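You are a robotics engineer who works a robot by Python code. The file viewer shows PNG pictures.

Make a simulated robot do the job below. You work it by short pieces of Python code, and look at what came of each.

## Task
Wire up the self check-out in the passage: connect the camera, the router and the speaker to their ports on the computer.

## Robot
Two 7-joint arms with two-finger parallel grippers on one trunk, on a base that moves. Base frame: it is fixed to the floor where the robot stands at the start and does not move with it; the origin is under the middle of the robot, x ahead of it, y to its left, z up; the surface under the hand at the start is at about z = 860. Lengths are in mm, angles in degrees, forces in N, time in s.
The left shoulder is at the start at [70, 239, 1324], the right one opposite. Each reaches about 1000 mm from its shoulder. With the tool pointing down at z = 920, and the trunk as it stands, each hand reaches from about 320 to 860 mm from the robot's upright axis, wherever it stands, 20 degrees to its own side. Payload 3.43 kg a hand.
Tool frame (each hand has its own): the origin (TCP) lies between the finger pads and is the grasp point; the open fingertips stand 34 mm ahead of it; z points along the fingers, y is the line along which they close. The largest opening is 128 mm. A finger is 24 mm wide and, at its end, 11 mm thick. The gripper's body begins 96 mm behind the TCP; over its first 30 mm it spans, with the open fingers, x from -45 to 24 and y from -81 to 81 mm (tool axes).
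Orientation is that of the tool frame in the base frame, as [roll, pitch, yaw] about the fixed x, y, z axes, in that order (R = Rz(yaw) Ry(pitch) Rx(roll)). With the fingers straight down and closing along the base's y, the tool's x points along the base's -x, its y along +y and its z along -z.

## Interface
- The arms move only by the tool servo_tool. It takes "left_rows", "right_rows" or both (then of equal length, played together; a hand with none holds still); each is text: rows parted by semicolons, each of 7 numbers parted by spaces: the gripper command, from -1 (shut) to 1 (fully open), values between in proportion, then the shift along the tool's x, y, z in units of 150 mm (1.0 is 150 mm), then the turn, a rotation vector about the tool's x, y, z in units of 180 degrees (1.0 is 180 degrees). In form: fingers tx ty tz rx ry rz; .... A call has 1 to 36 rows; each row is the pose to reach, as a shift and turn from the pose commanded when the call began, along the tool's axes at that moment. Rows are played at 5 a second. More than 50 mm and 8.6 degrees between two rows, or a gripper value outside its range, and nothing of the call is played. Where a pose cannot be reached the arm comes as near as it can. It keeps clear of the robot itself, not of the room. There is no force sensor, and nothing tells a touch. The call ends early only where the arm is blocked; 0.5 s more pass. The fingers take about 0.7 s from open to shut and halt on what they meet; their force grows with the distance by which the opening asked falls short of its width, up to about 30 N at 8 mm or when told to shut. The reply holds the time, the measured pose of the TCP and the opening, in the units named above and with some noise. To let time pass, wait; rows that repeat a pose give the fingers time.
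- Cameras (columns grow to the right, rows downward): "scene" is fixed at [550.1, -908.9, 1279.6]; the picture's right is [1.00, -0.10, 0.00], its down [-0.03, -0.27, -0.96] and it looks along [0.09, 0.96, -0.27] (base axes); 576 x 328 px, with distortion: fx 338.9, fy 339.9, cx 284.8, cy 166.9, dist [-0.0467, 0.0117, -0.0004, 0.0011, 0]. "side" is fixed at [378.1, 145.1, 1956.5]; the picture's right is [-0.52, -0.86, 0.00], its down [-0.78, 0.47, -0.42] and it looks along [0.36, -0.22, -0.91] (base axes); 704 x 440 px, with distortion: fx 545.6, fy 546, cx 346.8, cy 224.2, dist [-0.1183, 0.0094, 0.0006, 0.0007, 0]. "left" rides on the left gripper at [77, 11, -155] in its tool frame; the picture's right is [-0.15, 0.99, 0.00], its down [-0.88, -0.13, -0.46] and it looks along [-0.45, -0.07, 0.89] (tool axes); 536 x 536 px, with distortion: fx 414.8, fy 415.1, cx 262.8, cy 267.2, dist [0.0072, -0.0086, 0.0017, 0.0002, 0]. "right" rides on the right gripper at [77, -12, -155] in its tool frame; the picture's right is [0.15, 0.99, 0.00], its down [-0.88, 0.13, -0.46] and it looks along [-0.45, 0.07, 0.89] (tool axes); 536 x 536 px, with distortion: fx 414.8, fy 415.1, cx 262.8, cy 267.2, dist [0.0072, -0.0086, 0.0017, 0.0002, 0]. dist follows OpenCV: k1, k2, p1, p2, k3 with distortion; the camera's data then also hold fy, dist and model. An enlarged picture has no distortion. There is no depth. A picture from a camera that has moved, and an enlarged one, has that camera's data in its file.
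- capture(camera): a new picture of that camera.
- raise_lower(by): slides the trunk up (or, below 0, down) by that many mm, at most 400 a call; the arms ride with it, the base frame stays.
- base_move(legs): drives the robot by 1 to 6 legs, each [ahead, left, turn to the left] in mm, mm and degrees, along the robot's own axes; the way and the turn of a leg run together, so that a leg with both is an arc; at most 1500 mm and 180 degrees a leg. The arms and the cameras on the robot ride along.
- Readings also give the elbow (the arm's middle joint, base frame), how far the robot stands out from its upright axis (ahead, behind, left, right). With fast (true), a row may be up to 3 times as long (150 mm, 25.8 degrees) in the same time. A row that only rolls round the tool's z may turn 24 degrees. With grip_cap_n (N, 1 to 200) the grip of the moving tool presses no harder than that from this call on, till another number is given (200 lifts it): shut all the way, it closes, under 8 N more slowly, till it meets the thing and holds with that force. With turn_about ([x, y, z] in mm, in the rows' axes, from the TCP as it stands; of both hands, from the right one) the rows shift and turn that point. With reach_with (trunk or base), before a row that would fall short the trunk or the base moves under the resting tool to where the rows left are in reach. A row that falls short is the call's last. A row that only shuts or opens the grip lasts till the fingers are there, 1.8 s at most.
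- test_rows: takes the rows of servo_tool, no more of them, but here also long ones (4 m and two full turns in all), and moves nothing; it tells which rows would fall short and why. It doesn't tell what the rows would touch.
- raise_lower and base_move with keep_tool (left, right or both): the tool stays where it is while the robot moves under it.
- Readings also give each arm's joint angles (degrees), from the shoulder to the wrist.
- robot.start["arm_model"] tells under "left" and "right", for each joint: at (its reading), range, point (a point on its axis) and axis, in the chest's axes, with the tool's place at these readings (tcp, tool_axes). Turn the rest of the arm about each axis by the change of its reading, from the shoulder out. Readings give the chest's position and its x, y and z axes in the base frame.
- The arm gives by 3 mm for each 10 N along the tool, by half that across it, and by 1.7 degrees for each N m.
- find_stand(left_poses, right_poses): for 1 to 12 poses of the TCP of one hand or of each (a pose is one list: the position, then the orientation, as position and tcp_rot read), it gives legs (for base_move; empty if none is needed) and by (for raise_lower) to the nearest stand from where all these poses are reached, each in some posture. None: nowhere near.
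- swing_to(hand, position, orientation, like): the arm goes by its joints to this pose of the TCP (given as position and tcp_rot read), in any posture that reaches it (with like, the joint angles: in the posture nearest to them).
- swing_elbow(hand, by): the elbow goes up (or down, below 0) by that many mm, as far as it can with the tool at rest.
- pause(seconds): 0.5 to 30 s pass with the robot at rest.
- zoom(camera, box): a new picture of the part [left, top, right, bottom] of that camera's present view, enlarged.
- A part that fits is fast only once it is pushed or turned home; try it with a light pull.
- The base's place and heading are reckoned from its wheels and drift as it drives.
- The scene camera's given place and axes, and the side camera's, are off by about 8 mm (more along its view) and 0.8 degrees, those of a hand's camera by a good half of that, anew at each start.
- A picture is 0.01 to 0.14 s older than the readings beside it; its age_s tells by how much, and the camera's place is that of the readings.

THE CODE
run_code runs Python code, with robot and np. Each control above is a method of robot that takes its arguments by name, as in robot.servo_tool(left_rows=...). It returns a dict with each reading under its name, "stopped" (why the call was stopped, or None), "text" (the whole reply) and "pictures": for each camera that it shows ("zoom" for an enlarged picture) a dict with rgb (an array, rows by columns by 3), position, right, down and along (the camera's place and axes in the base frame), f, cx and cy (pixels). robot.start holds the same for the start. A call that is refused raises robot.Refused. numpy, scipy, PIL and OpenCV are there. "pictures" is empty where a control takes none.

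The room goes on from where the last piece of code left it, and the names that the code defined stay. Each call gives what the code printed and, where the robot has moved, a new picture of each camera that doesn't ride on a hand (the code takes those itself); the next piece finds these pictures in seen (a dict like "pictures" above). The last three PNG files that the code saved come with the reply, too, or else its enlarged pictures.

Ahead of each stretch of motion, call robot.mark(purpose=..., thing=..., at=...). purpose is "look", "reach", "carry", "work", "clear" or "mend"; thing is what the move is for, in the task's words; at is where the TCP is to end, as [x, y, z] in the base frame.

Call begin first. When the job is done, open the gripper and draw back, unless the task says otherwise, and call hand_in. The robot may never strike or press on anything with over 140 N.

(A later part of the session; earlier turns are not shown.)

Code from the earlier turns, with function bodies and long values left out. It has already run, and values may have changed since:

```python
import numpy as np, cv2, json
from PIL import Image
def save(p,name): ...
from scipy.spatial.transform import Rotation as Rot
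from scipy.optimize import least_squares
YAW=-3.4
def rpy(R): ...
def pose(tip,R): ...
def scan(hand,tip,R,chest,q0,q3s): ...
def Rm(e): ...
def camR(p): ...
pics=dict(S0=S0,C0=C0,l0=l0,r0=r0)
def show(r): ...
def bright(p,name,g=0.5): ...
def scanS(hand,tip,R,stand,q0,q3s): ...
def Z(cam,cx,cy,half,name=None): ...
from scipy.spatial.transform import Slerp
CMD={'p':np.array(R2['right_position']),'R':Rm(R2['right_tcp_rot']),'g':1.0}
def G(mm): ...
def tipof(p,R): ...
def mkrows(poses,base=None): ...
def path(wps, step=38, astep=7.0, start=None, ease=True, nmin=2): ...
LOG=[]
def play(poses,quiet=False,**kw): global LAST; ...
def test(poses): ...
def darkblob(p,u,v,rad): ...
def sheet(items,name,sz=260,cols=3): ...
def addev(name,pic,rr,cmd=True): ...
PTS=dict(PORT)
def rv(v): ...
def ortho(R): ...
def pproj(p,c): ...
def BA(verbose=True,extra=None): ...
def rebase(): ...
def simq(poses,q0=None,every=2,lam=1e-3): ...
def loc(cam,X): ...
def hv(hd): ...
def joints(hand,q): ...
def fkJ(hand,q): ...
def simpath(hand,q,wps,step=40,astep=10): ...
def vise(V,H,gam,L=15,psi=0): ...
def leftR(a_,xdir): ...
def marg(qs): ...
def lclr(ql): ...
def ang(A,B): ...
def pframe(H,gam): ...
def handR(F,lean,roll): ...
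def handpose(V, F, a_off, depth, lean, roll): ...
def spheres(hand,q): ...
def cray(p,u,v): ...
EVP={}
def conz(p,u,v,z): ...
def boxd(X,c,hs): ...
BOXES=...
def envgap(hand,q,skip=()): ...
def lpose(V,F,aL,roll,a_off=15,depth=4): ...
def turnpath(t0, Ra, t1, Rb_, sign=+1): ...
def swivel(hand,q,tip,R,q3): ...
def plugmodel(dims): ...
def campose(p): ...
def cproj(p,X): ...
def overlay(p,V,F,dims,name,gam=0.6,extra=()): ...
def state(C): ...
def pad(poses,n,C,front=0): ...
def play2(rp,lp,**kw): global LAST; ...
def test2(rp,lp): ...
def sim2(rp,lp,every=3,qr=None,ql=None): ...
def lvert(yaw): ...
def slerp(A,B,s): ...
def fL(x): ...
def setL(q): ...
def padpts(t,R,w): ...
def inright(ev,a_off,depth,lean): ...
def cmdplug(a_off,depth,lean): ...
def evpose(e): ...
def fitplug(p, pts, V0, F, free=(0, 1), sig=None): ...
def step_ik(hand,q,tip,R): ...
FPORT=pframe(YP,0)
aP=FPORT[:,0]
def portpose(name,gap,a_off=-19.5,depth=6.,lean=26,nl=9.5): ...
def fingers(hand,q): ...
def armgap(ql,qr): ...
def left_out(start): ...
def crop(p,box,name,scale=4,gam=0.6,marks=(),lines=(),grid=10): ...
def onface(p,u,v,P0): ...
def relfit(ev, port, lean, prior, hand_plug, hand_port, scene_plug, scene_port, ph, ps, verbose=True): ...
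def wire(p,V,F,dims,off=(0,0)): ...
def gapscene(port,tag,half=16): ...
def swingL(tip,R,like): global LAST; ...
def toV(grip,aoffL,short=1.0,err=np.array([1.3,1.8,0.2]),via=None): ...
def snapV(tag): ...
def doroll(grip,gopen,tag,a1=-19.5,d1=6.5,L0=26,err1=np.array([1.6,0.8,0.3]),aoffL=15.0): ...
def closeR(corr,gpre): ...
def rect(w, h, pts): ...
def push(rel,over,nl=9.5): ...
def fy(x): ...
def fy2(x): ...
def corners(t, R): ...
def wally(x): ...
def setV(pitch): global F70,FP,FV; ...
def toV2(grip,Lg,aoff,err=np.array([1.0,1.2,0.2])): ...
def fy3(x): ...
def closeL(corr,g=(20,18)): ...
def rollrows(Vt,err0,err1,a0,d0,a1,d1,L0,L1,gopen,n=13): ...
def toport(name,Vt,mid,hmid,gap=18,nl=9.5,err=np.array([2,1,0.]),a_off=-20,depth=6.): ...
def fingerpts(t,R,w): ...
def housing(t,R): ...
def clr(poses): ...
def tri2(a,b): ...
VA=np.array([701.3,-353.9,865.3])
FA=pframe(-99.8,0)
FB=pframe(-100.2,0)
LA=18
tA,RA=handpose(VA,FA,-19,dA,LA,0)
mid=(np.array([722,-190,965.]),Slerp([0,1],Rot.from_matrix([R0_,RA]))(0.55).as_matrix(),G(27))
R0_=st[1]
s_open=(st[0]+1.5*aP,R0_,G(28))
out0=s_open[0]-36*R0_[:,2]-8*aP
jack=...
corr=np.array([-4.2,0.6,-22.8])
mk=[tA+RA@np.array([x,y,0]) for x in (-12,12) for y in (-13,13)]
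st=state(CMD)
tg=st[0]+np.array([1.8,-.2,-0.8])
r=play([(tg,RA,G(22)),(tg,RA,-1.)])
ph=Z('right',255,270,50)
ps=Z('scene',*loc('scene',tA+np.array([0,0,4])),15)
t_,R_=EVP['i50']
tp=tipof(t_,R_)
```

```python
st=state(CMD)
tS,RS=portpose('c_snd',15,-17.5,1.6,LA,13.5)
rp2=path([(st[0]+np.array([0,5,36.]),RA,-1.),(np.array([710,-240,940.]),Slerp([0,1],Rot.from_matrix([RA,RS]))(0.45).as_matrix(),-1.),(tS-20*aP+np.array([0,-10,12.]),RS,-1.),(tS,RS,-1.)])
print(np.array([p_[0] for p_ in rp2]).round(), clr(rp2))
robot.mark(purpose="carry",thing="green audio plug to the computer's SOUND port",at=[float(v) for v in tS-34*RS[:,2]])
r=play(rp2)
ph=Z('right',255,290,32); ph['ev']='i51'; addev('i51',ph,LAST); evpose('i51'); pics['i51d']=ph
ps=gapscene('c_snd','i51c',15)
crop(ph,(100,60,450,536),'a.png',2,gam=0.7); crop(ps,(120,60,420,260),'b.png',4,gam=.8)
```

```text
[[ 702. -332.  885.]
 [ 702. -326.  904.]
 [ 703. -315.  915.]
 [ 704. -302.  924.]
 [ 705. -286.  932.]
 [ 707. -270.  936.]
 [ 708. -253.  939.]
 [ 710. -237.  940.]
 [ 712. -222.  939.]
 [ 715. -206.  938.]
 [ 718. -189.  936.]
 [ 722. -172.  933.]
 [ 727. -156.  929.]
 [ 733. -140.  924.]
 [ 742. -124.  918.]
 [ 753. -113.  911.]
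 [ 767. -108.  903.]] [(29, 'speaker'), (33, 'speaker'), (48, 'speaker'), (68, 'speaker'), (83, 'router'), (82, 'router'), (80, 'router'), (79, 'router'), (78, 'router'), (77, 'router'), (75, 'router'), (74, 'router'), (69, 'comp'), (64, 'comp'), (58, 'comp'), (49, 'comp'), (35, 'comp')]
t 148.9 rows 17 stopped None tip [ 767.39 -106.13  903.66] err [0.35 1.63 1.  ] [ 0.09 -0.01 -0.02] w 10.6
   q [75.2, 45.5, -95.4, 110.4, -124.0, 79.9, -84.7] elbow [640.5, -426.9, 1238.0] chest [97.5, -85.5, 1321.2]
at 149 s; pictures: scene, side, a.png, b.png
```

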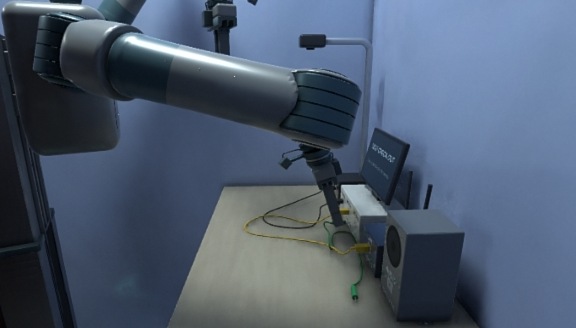

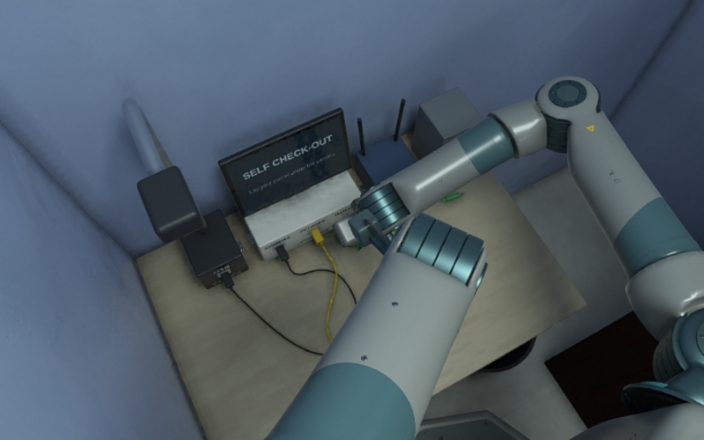

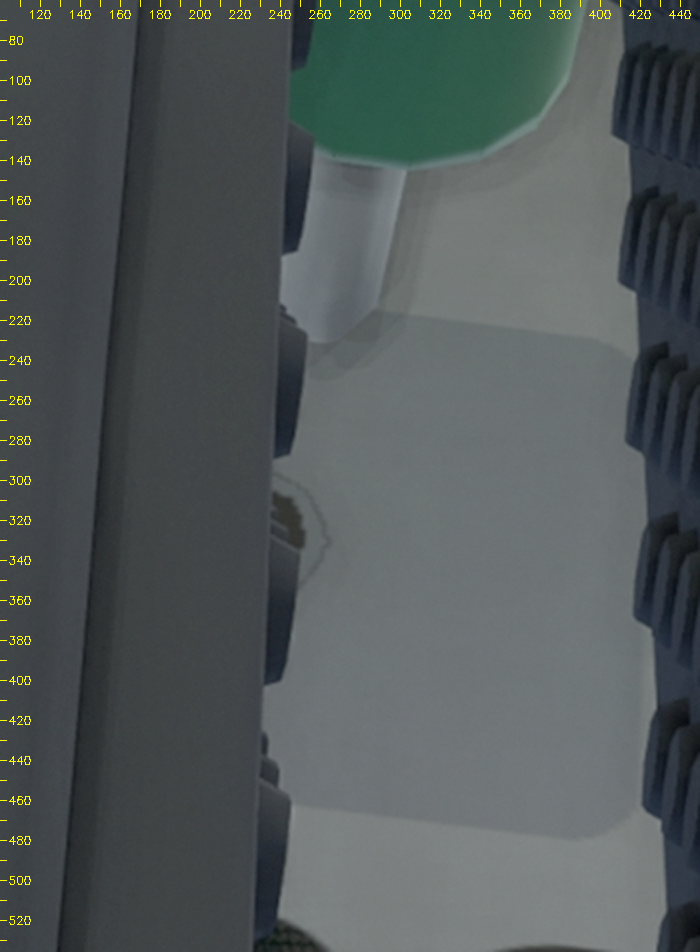

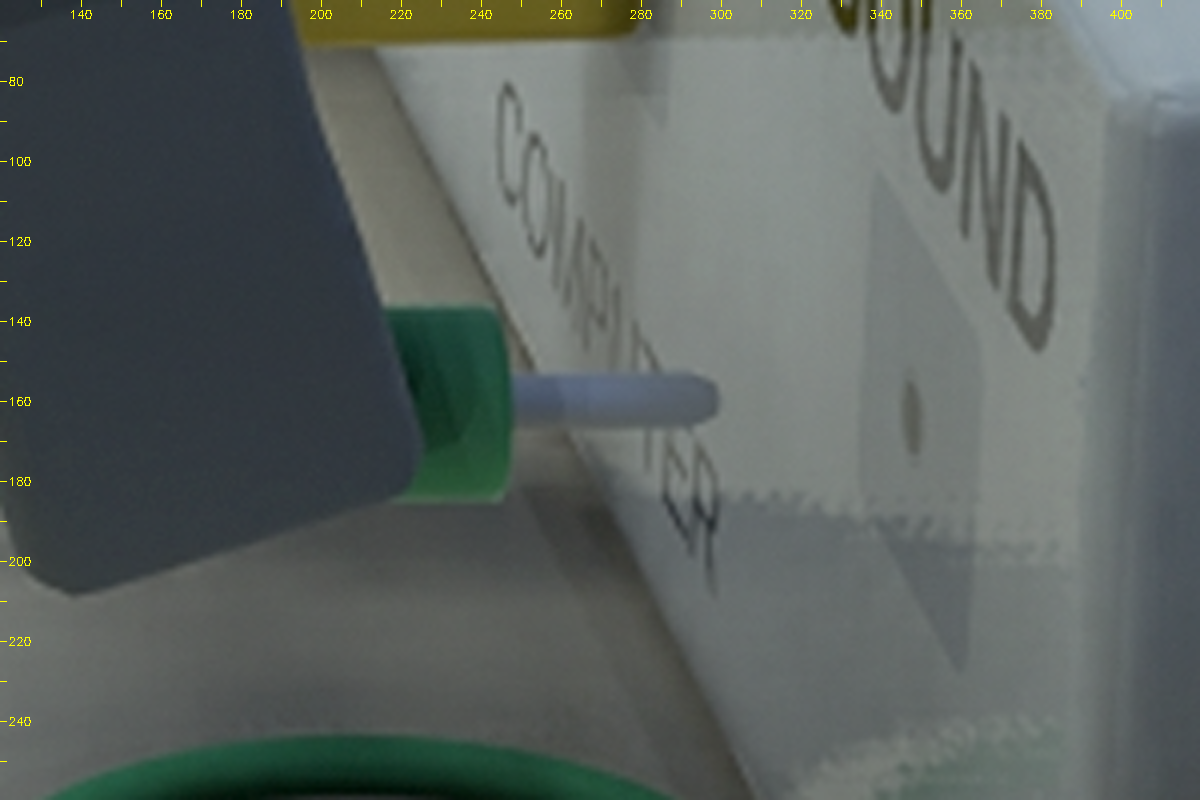

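```python
AN=np.linspace(0,2*np.pi,48,endpoint=False)
def ring(x,r_): return np.c_[np.full(48,x),r_*np.cos(AN),r_*np.sin(AN)]
def projN(p,X):
    o,Rc=campose(p); Y=(X-o)@Rc; return np.c_[p['cx']+p['f']*Y[:,0]/Y[:,2],p['cy']+p['f']*Y[:,1]/Y[:,2]]
from scipy.spatial import ConvexHull
def hd_(uv,pts):
    eq=ConvexHull(uv).equations; return (np.array(pts,float)@eq[:,:2].T+eq[:,2]).max(1)
def jackmodel(d):
    return dict(body=np.vstack([ring(-32,d[0]),ring(-.4,d[0]),ring(0,d[0]-.4)]),pin=np.vstack([ring(0,1.72),ring(d[1]-2.2,1.72),ring(d[1]-.7,1.3),ring(d[1],.6)]),
      hole=ring(0,d[2]),rim=ring(0,d[2]+.7),plate=np.array([[0,a*d[3],b*d[4]] for a in (-1,1) for b in (-1,1)]))
D0=np.array([6.0,14.,2.45,13.,13.]); DS=np.array([.1,.5,.3,2,2])
def jackfit(ev,port,lean,prior,H,S,ph,ps,D0=D0,DS=DS,show=True):
    t,R=EVP[ev]; F0=R@np.diag([-1.,1,-1])@rv([0,lean,0]); V0=tipof(t,R)-F0@np.array(prior)
    def un(x): return V0+F0@x[:3],F0@rv([0,x[3],x[9]]),PTS[port]+FPORT@x[4:7],x[7:9],D0+x[10:15]
    def curves(x,p,off):
        Vp,F,Pp,_,d=un(x); M=jackmodel(d)
        return {k:projN(p,(Vp+m@F.T) if k in('body','pin') else (Pp+m@FPORT.T))+off for k,m in M.items()}
    def f(x):
        r=[x[:3]/np.array([1.2,.3,1.2]),x[3:4]/2,x[9:10]/.6,x[4:7]/2.0,x[7:9]/4,x[10:15]/DS]
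        c=curves(x,ph,0)
        for k,pts in H.items(): r.append(hd_(c[k],pts)/(2.*ph['f']/3700))
        c=curves(x,ps,x[7:9])
        for k,pts in S.items(): r.append(hd_(c[k],pts)/.6)
        return np.concatenate(r)
    s=least_squares(f,np.zeros(15),diff_step=None,x_scale=1.0); Vp,F,Pp,off,d=un(s.x)
    print('x',s.x[:10],'dims',d,'\nres',s.fun[15:])
    tipP=Vp+F[:,0]*d[1]; rel=FPORT.T@(Pp-Vp); relt=FPORT.T@(Pp-tipP)
    print('port - face',rel,' port - pin tip',relt,'axis',FPORT.T@F[:,0]*57.3)
    if show:
        for p_,o_,nm,box,sc in ((ph,0,'a.png',(150,60,450,500),2),(ps,off,'b.png',(170,80,400,250),5)):
            segs=[]
            for k,uv in curves(s.x,p_,o_).items():
                h=uv[ConvexHull(uv).vertices]; segs+=[(h[i-1],h[i],(255,0,0)) for i in range(len(h))]
            crop(p_,box,nm,sc,gam=.7,lines=segs)
    return dict(V=Vp,F=F,P=Pp,rel=rel,relt=relt,d=d,grip=F0.T@(tipof(t,R)-Vp))
H=dict(pin=[(302,146),(296,178),(290,205),(262,231),(278,224)],body=[(305,143),(340,137),(368,122),(385,98),(391,66)],hole=[(252.5,328),(246,310)],rim=[(265.5,331),(255,306),(255,350)],
       plate=[(300,216),(390,228),(260,463),(380,478),(421,440)])
S=dict(pin=[(255,153.3),(285,153),(255,166.7),(285,166.5),(299.6,159.5)],body=[(222,136.5),(238,136.5),(225,185.3),(240,185.3),(248,162)],hole=[(347.3,153.5),(348.3,174.5),(345.2,163),(350.2,165)],
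       plate=[(336.5,150),(335,175),(352,123),(364.3,170),(362.3,210),(348,209)])
fit=jackfit('i51','c_snd',18,[-17.5,0,-1.6],H,S,ph,ps)
```

```text
x [ 2.05 -0.14 -0.66 -0.19 -1.4   0.25 -0.13  7.2   0.27 -0.56] dims [ 5.98 13.74  2.59 14.11 11.12] 
res [-0.62 -0.12 -0.18  0.24 -0.25  0.35  0.1   0.42  0.87 -0.14 -1.15  0.25  0.31  0.58 -1.12 -0.12 -0.16 -0.02 -0.17  0.91 -0.29 -0.67 -1.06 -0.51 -0.26 -0.66
 -1.12 -0.34  0.11 -0.31  1.68  0.31  2.13 -2.34 -2.57 -2.52  0.57  0.13  0.88  0.09]
port - face [25.78 -1.53 -0.93]  port - pin tip [12.05 -1.4  -0.98] axis [57.3  -0.52  0.24]
at 149 s; pictures: a.png, b.png
```

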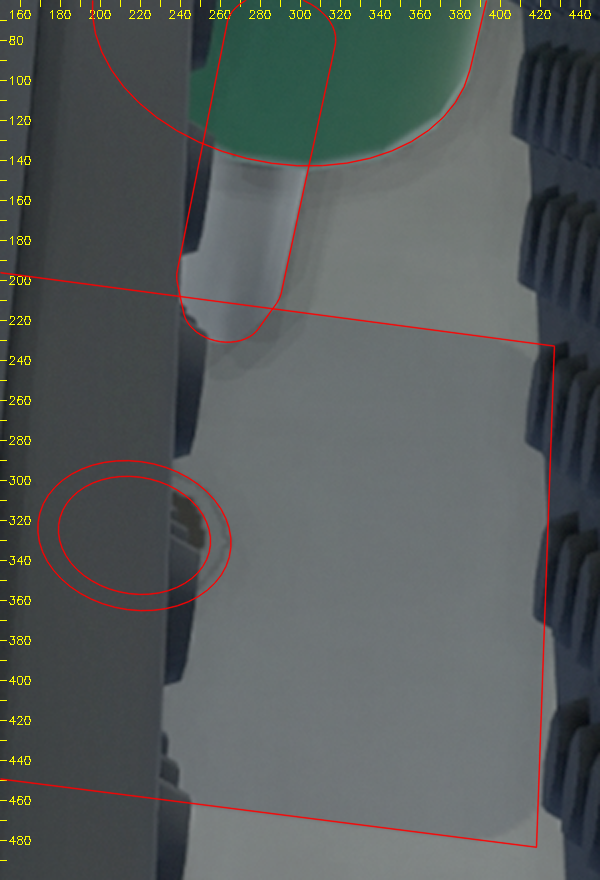

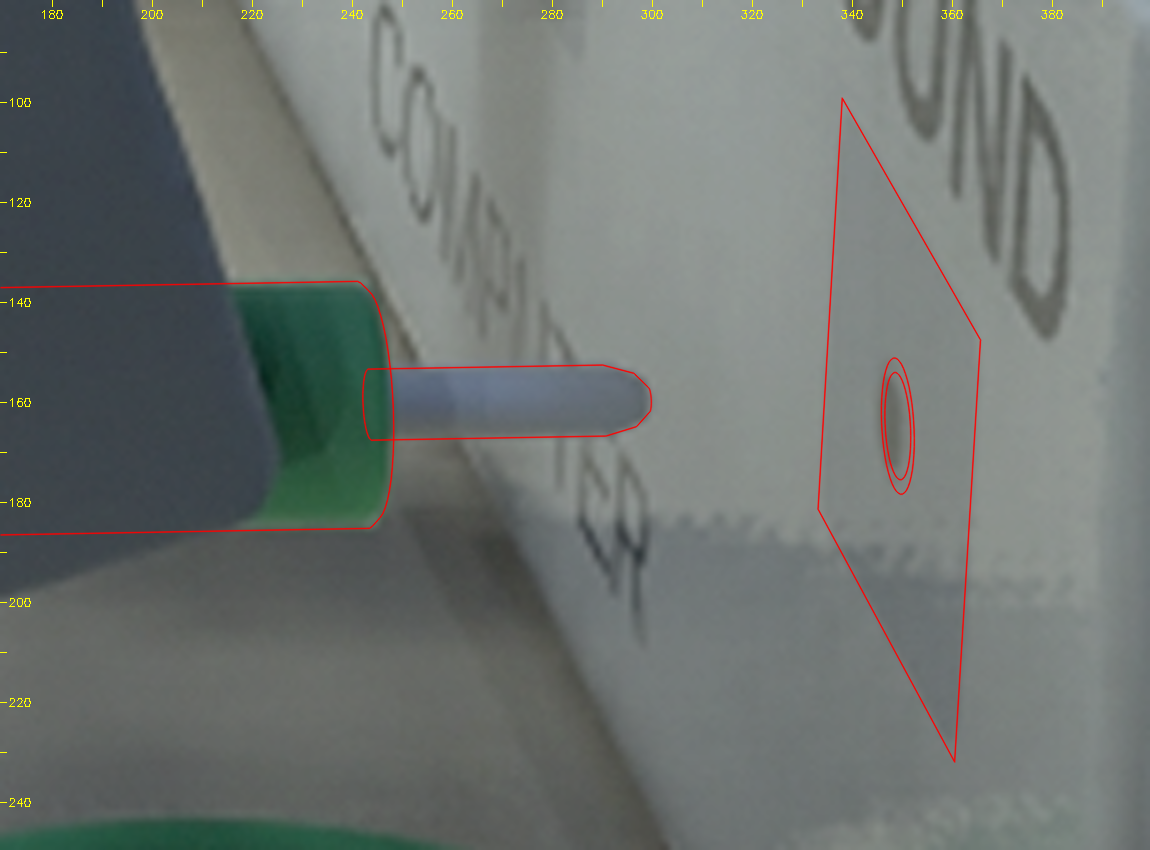

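```python
JD=fit['d']; relt=fit['relt']; st=state(CMD); gripA=fit['grip']; print(gripA)
adv=relt[0]-3.2
rows=[(st[0]+FPORT@np.array([adv*a,relt[1]*b,relt[2]*b]),st[1],-1.) for a,b in [(.3,.5),(.7,.9),(.92,1),(1,1)]]
robot.mark(purpose="carry",thing="green audio plug to the computer's SOUND port",at=[float(v) for v in rows[-1][0]-34*st[1][:,2]])
r=play(rows)
ph=Z('right',255,290,32); ph['ev']='i52'; addev('i52',ph,LAST); evpose('i52'); pics['i52d']=ph
ps=gapscene('c_snd','i52c',15)
crop(ph,(200,80,440,400),'a.png',3,gam=0.7); crop(ps,(220,90,400,240),'b.png',6,gam=.8)
```

```text
[-19.55   0.14  -0.94]
t 150.4 rows 4 stopped None tip [ 777.   -108.69  901.26] err [ 1.2   0.92 -0.42] [ 0.19 -0.01 -0.09] w 10.6
   q [75.2, 45.7, -95.3, 108.9, -123.7, 79.0, -86.2] elbow [638.8, -429.8, 1236.8] chest [97.6, -85.2, 1321.2]
at 150 s; pictures: scene, side, a.png, b.png
```

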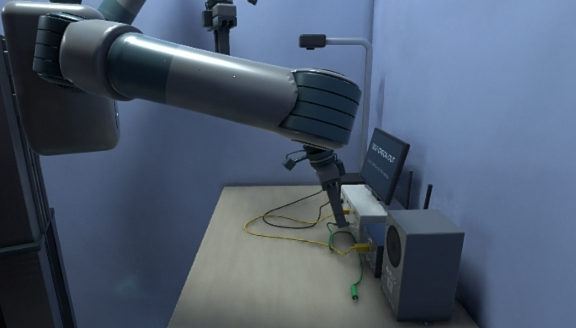

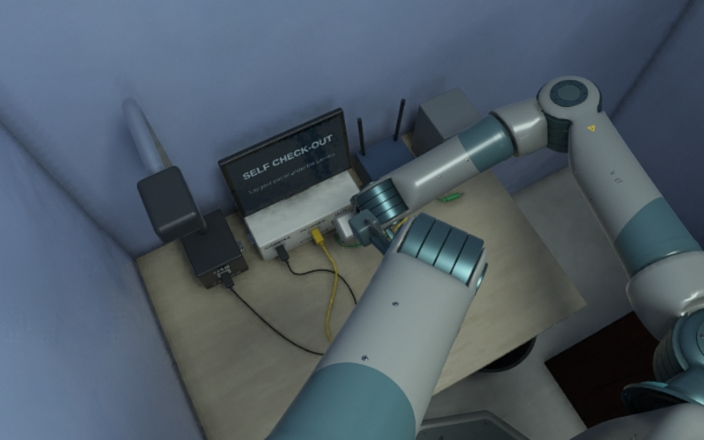

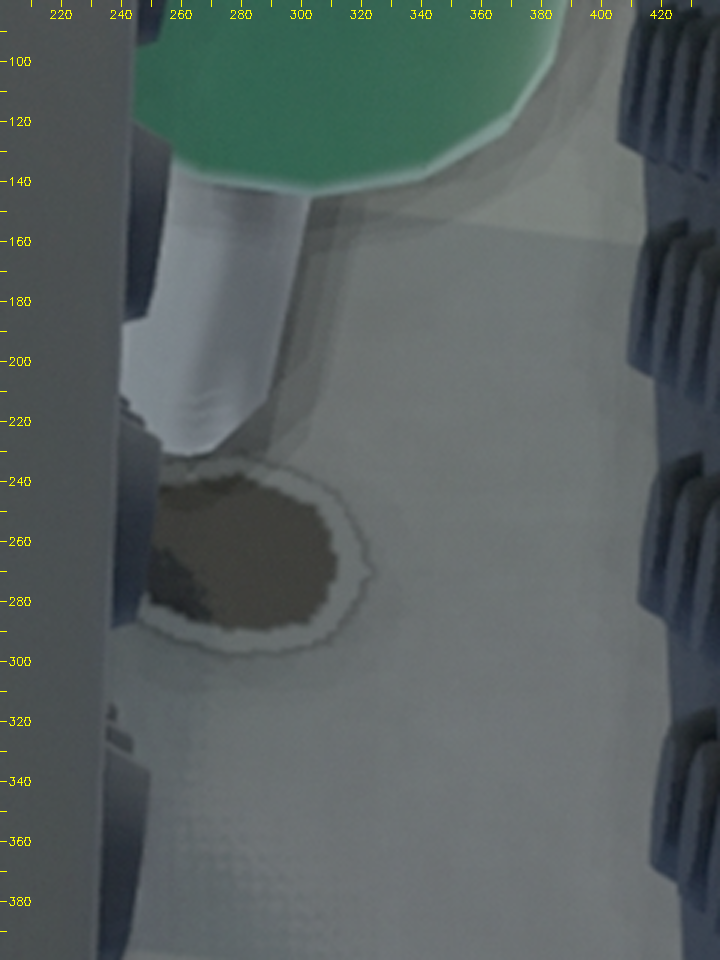

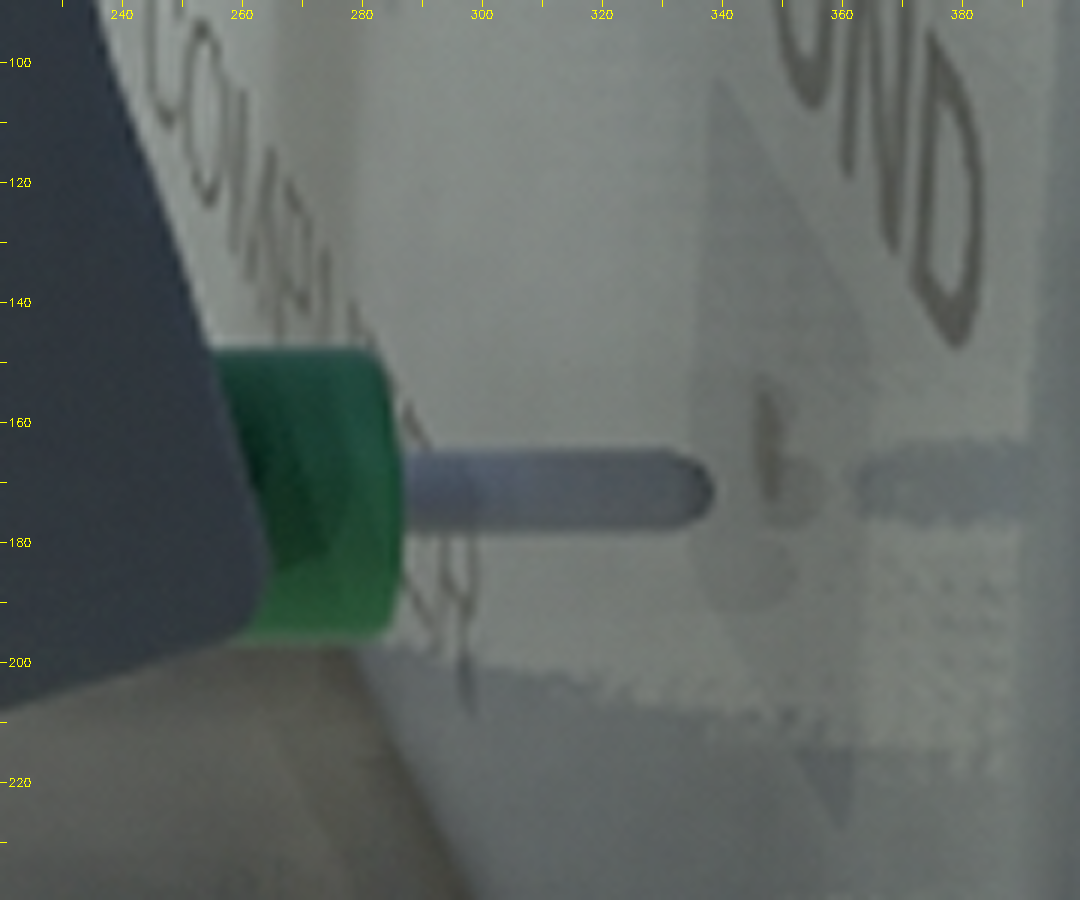

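```python
H=dict(pin=[(302,147),(296,178),(289.5,208),(262,231),(278,224)],body=[(305,144),(340,139),(368,124),(384,100)],
       hole=[(312.3,268),(303,248),(280,238.7),(260,241),(280,290),(300,287),(257,282)],rim=[(324,269),(312,244),(280,231.5),(280,298),(305,292.5),(256,293)])
S=dict(pin=[(295,164.7),(325,164.5),(295,178.5),(325,178.3),(338.7,171.3)],body=[(260,147.7),(277,147.6),(265,197.3),(280,197),(287,174)],hole=[(347.3,154),(348.3,174),(345.2,163),(350.2,165)])
fit=jackfit('i52','c_snd',18,gripA,H,S,ph,ps,D0=np.array([6,13.75,2.4,14.1,11.1]),DS=np.array([.1,.3,.3,1,1]))
for l in LOG[-14:]: print(l[0],(l[3]-l[1]).round(1))
```

```text
x [ 0.18  0.01 -0.1  -0.09 -0.23  0.26 -0.63  1.07 -1.92 -0.56] dims [ 6.02 13.72  2.28 14.1  11.1 ] 
res [-0.5  -0.1   0.02  0.1  -0.3   0.11  0.39  0.61  0.33 -0.31  0.09 -0.17 -0.15 -0.4   0.13 -0.48  0.31  0.25 -0.54 -0.48 -0.95  0.34 -0.03 -0.46 -0.72 -0.28
 -0.03 -0.48 -0.75  0.1  -0.01 -0.66  1.47  0.48  0.09  0.67]
port - face [16.38  1.52  1.02]  port - pin tip [2.66 1.67 0.99] axis [57.3  -0.61  0.13]
110.7 [0.8 1.  0.3]
112.7 [ 1.9  2.5 -0.1]
117.5 [ 0.2 -0.8 -0.5]
121.9 [1.9 1.  0.6]
126.7 [ 3.4 -0.2  0.6]
134.7 [ 2.5  2.1 -0.2]
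136.9 [-3.1  1.7  0.8]
137.6 [4.  2.6 0.3]
139.2 [ 1.   1.6 -1. ]
143.0 [3.2 2.9 1.1]
144.1 [0.4 0.  1.5]
144.8 [-1.2  0.4  2.2]
148.9 [0.4 1.6 1. ]
150.4 [ 1.2  0.9 -0.4]
at 150 s; pictures: a.png, b.png
```

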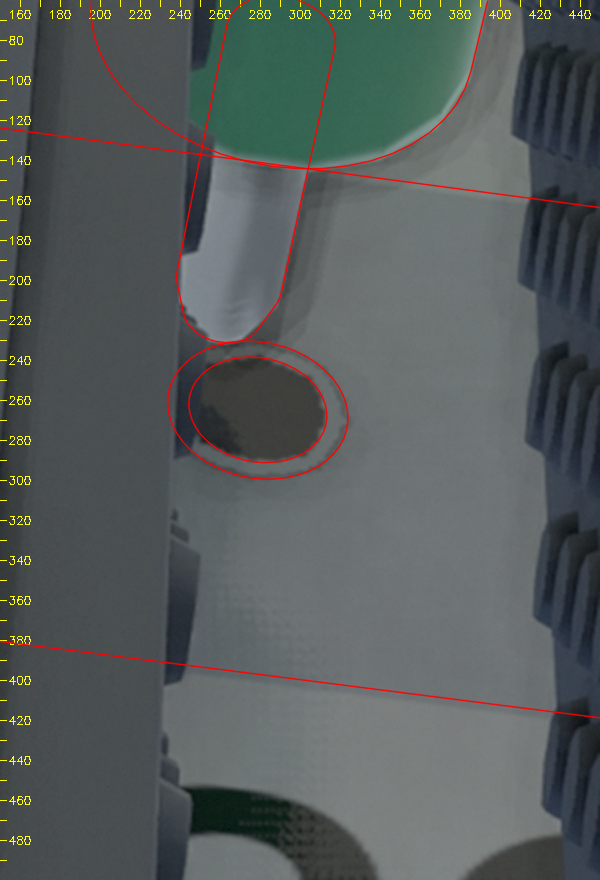

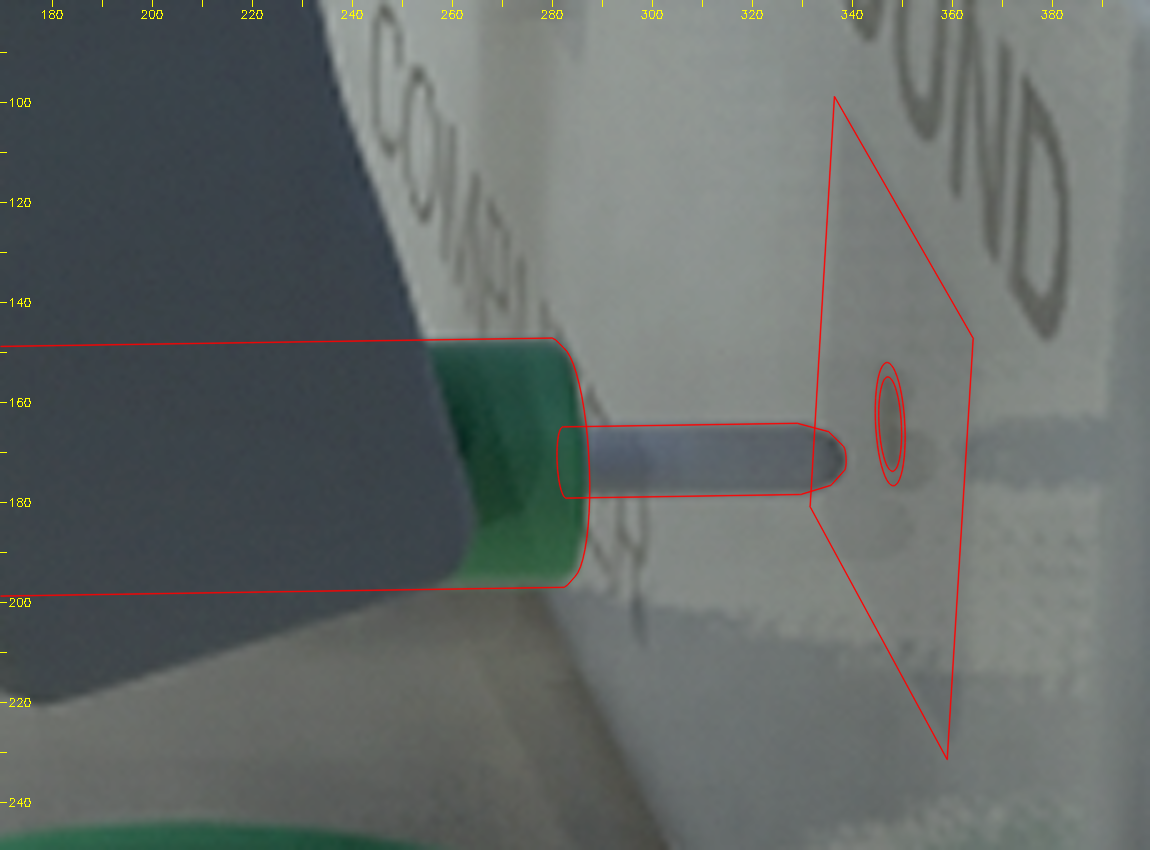

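```python
relt=fit['relt']; st=state(CMD); c_=np.array([0,1.45,0.9])
rows=[(st[0]+FPORT@(c_*b+np.array([a,0,0])),st[1],-1.) for a,b in [(.3,.9),(1.2,1),(2.8,1),(4.4,1)]]
robot.mark(purpose="work",thing="start the green plug into the computer's SOUND port",at=[float(v) for v in rows[-1][0]-34*st[1][:,2]])
r=play(rows)
ph=Z('right',255,290,32); ph['ev']='i53'; addev('i53',ph,LAST); evpose('i53'); pics['i53d']=ph
ps=gapscene('c_snd','i53c',15)
crop(ph,(200,80,440,400),'a.png',3,gam=0.7); crop(ps,(220,90,400,240),'b.png',6,gam=.8)
```

```text
t 151.8 rows 4 stopped None tip [ 783.04 -106.94  902.45] err [ 2.83  1.51 -0.12] [ 0.1   0.09 -0.12] w 10.6
   q [75.4, 45.5, -95.1, 107.8, -123.3, 78.7, -87.1] elbow [640.4, -430.9, 1236.8] chest [97.3, -85.2, 1321.2]
at 152 s; pictures: scene, side, a.png, b.png
```

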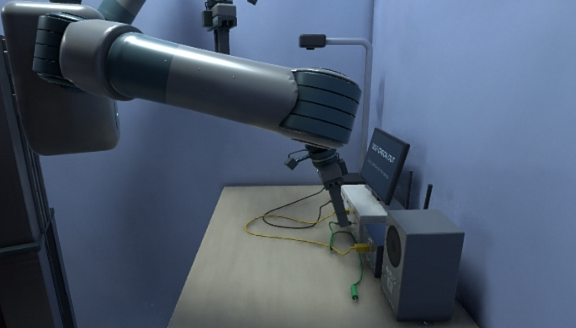

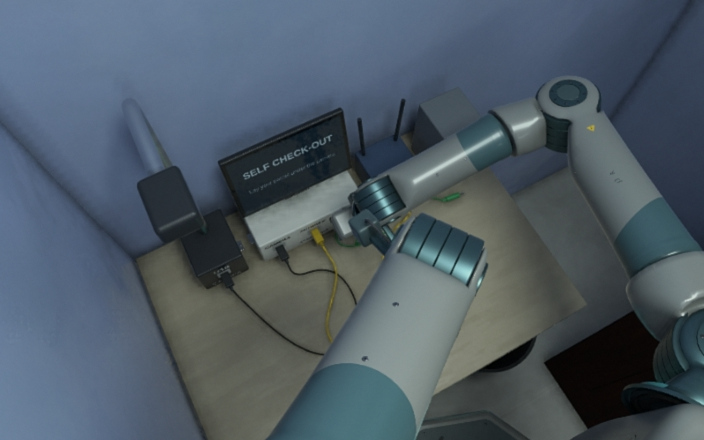

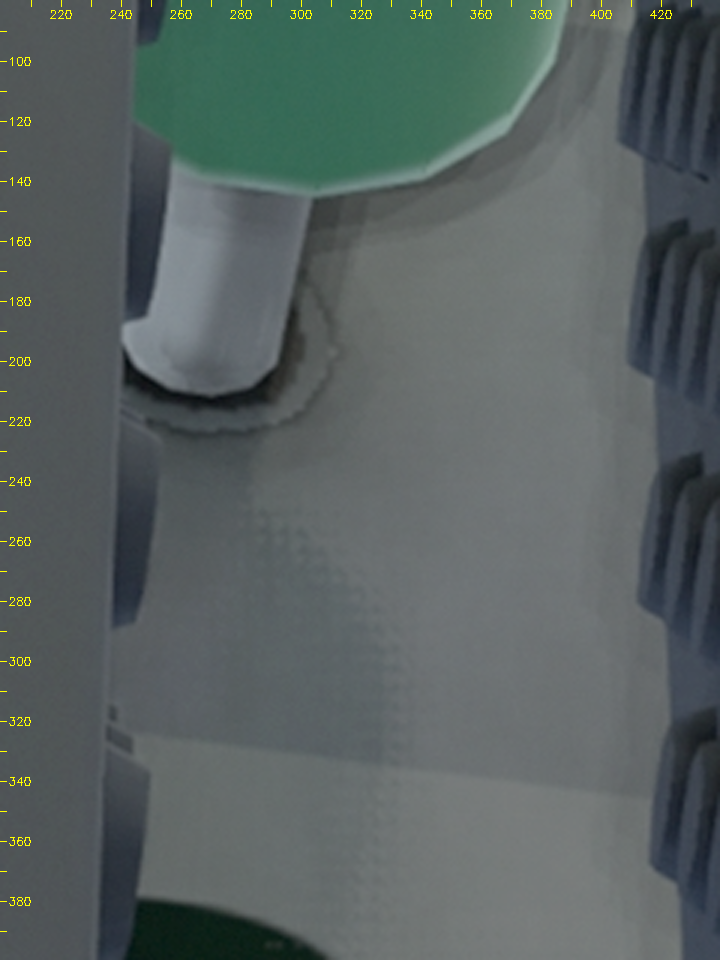

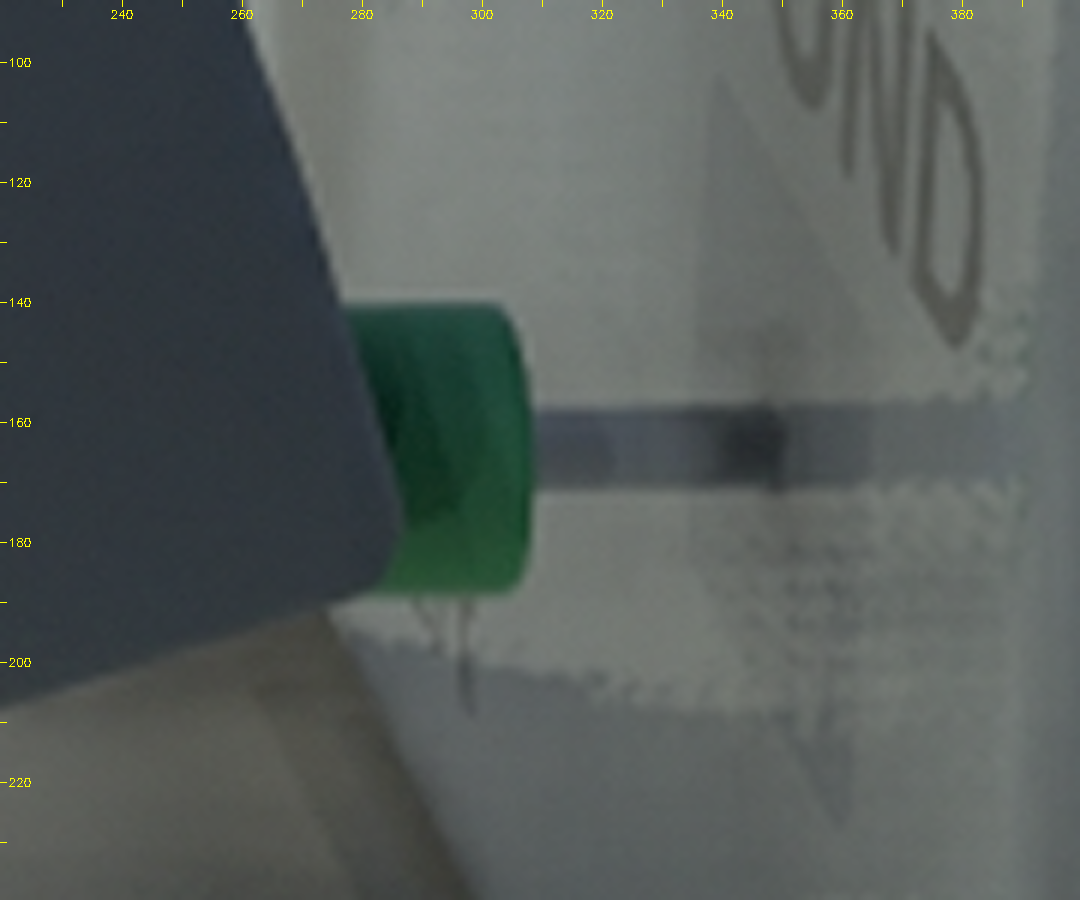

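```python
st=state(CMD); base,Rp=st[0],st[1]; togo=10.8; end=togo+7.0
rows=[(base+aP*x,Rp,-1.) for x in list(np.linspace(0,end,7)[1:])+[end]]
robot.mark(purpose="work",thing="push the green plug home into the computer's SOUND port",at=[float(v) for v in rows[-1][0]-34*Rp[:,2]])
r=play(rows)
ph=Z('right',255,290,32); ps=gapscene('c_snd','i54c',15)
crop(ph,(200,40,440,360),'a.png',2,gam=0.7); crop(ps,(220,90,400,240),'b.png',6,gam=.8)
```

```text
t 153.2 rows 7 stopped None tip [ 793.03 -107.94  901.99] err [-4.45  1.49 -0.42] [0.05 1.   0.05] w 10.6
   q [75.6, 45.2, -94.8, 105.1, -121.7, 77.7, -89.8] elbow [645.0, -428.4, 1239.9] chest [95.7, -84.9, 1321.1]
at 153 s; pictures: scene, side, a.png, b.png
```

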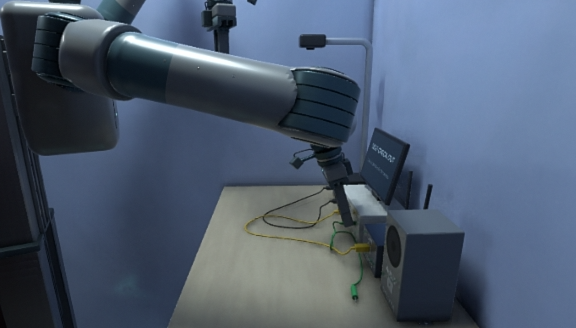

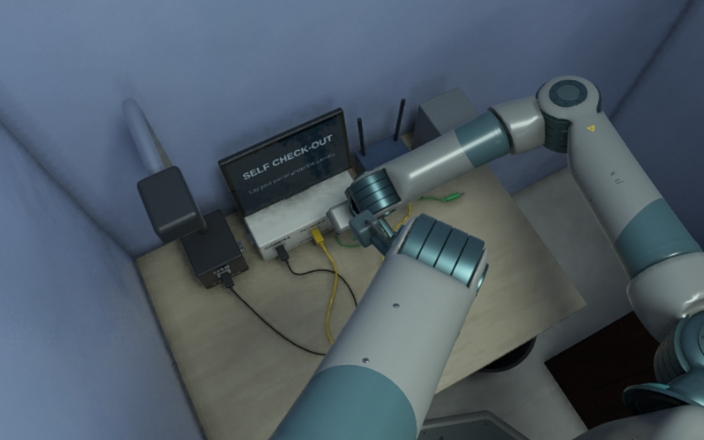

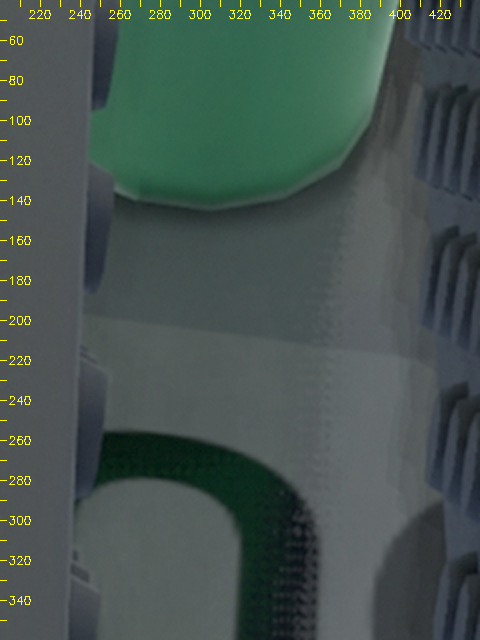

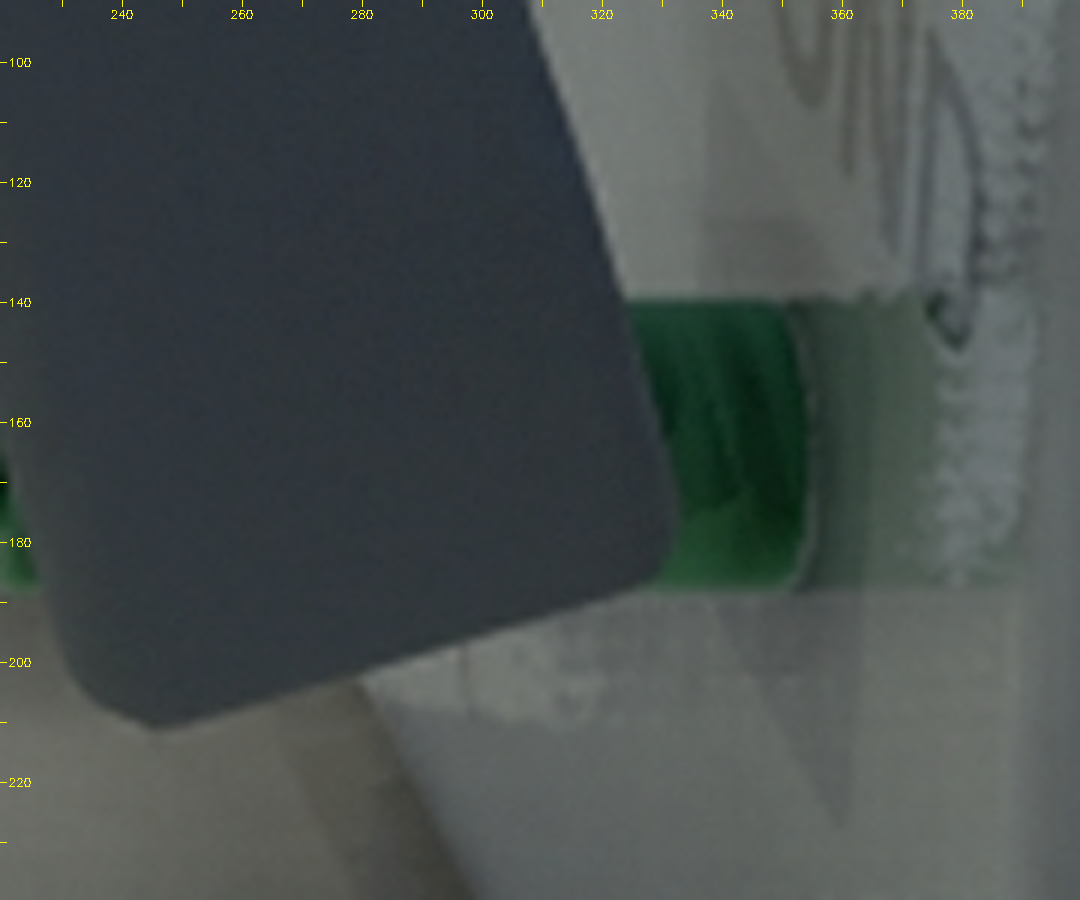

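```python
rows=[(base+aP*x,Rp,-1.) for x in [togo+2.5,togo-1.7,togo-1.7]]
robot.mark(purpose="work",thing="light pull on the green plug in the SOUND port",at=[float(v) for v in rows[-1][0]-34*Rp[:,2]])
r=play(rows)
ps=gapscene('c_snd','i55c',15)
crop(ps,(220,90,400,240),'a.png',5,gam=.8)
gs=Z('side',447,205,22,'gs'); gs['ev']='s'
gc=Z('scene',345,290,20,'gc'); gc['ev']='c'
g1=Z('scene',345,260,55); g1['ev']='c'; save(g1,'b.png')
im=np.hstack([crop(gs,(260,60,560,230),None,2,gam=.7,grid=20),crop(gc,(300,95,440,265),None,2,gam=.7,grid=20)]); Image.fromarray(im).save('c.png')
```

```text
t 154.1 rows 3 stopped None tip [ 793.25 -107.81  901.68] err [ 3.84  1.21 -0.92] [-0.01 -0.1  -0.15] w 10.6
   q [75.5, 45.2, -94.9, 106.1, -123.0, 78.2, -88.4] elbow [642.0, -428.2, 1237.6] chest [97.6, -85.8, 1322.5]
at 154 s; pictures: scene, side, gc.png, b.png, c.png
```

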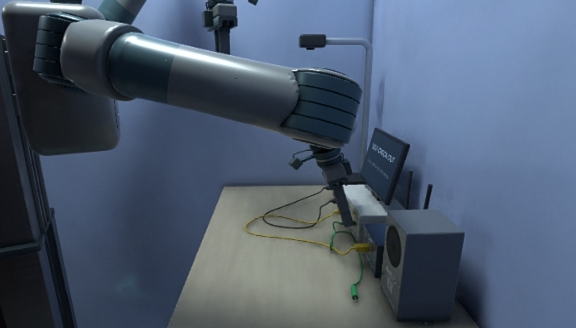

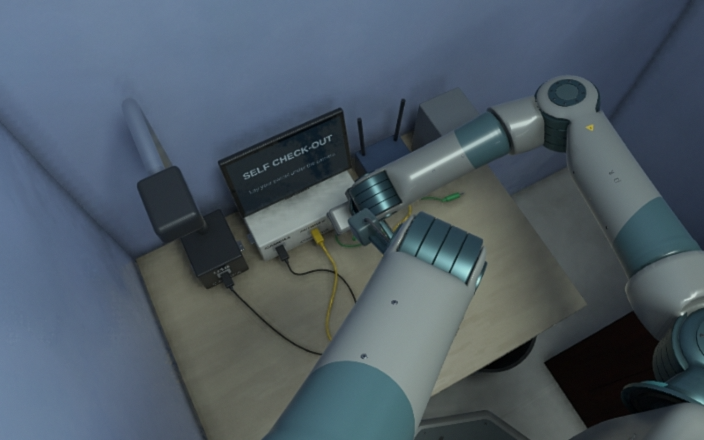

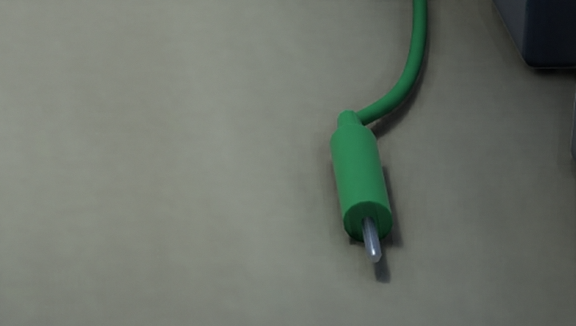

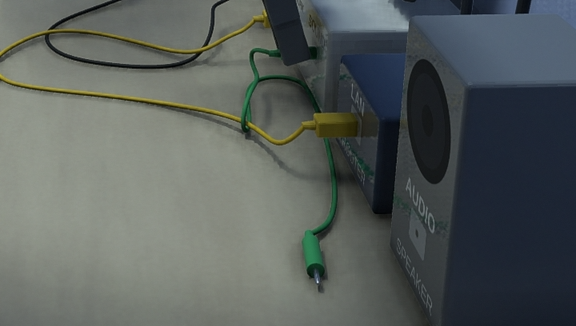

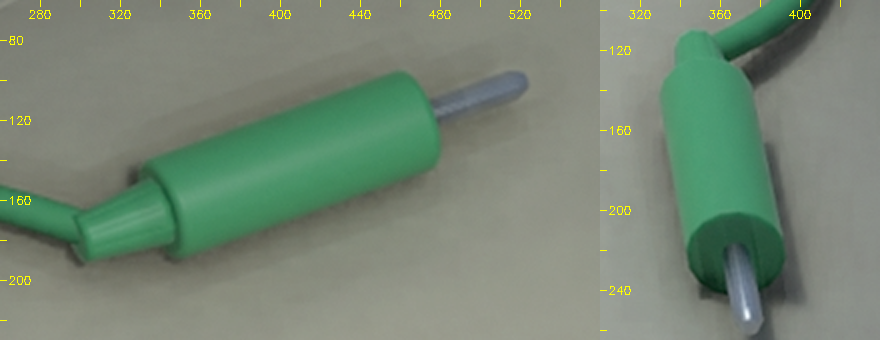

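View a.png

```text
The path a.png is not an absolute path, it should start with `/`. Maybe you meant /a.png?
```

```python
crop(pics['i55c'],(220,90,400,240),'a.png',5,gam=.8)
g3=Z('scene',340,240,22); save(g3,'b.png')
VB=np.array([740.3,-360.5,864.9]); cB=VB-19*FB[:,0]
for Hh,Lg,ro in [(-88,18,0),(-86,18,0),(-84,18,0),(-88,20,0),(-86,20,0),(-88,18,3),(-86,18,3),(-88,18,5),(-90,18,5)]:
    t_,R_=handpose(cB,pframe(Hh,0),0,2.4,Lg,ro)
    big=np.array([t_-34*R_[:,2]+R_@np.array([x,y,z]) for x in (-45,-30,-10,24) for y in range(-81,82,9) for z in (-96,-110,-126)])
    print(Hh,Lg,ro,clr([(t_,R_,G(28))]),clr([(t_+np.array([0,0,22]),R_,G(28))]),'full box',round(boxd(big,*BOXES['speaker']).min()))
```

```text
-88 18 0 [(6, 'speaker')] [(6, 'speaker')] full box -10
-86 18 0 [(8, 'speaker')] [(8, 'speaker')] full box -7
-84 18 0 [(10, 'speaker')] [(10, 'speaker')] full box -6
-88 20 0 [(11, 'speaker')] [(11, 'speaker')] full box -6
-86 20 0 [(13, 'speaker')] [(13, 'speaker')] full box -4
-88 18 3 [(6, 'speaker')] [(6, 'speaker')] full box -10
-86 18 3 [(8, 'speaker')] [(8, 'speaker')] full box -8
-88 18 5 [(6, 'speaker')] [(6, 'speaker')] full box -10
-90 18 5 [(4, 'speaker')] [(4, 'speaker')] full box -12
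at 154 s; pictures: a.png, b.png
```

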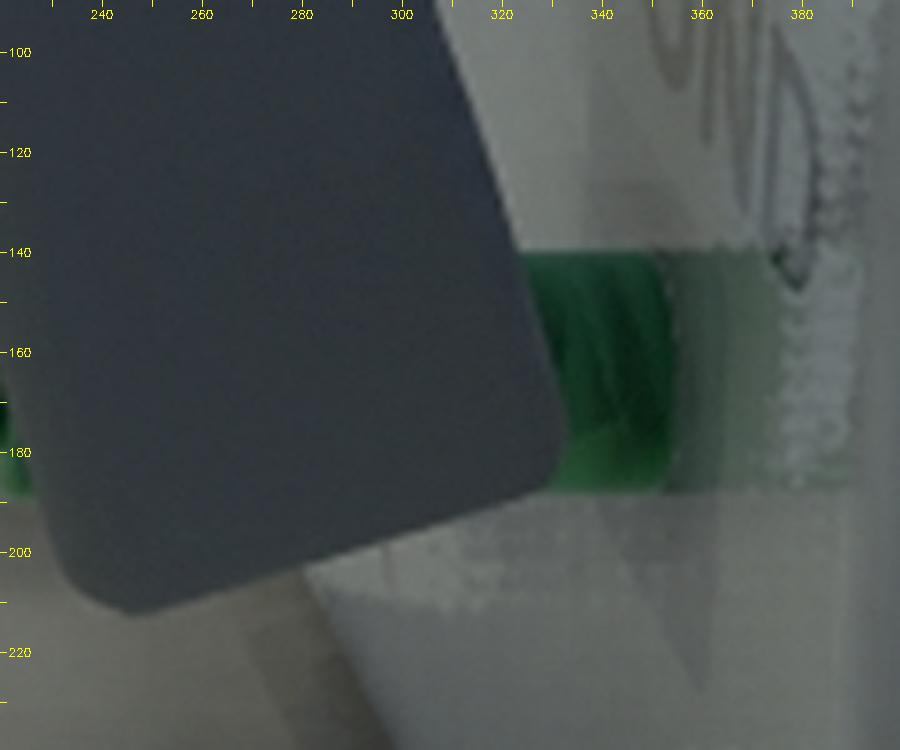

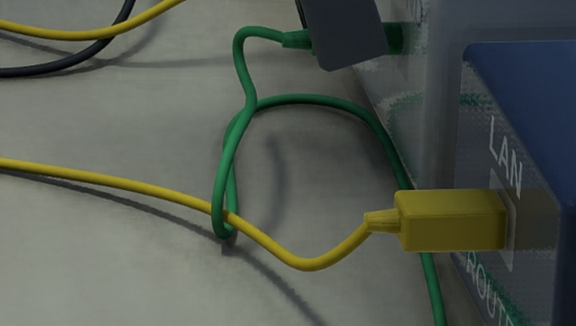

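```python
addev('i55',Z('right',255,290,32),LAST); t_,R_=evpose('i55')
def boxsegs(p,c,hs,Rz,col):
    B=[np.array(c)+Rz@(np.array(hs)*np.array([a,b,d])) for a in(-1,1) for b in(-1,1) for d in(-1,1)]
    return [(cproj(p,B[i]),cproj(p,B[j]),col) for i in range(8) for j in range(i) if bin(i^j).count('1')==1]
def hsegs(p): return boxsegs(p,t_+R_@np.array([-1,0,-111]),[26,68,15],R_,(255,0,0))+boxsegs(p,t_+R_@np.array([-36,0,-111]),[10,22,15],R_,(255,255,0))
p1=Z('scene',335,180,35); p1['ev']='c'; crop(p1,(100,0,480,326),'a.png',3,gam=.6,lines=hsegs(p1),grid=0)
p2=Z('side',430,130,60); p2['ev']='s'; crop(p2,(0,0,704,440),'b.png',2,gam=.6,lines=boxsegs(p2,*BOXES['speaker'],rv([0,0,YAW]),(255,0,0)),grid=20)
p3=Z('scene',420,265,62); p3['ev']='c'; crop(p3,(100,0,480,326),'c.png',3,gam=.6,lines=boxsegs(p3,*BOXES['speaker'],rv([0,0,YAW]),(255,0,0)),grid=10)
```

```text
at 154 s; pictures: a.png, b.png, c.png
```

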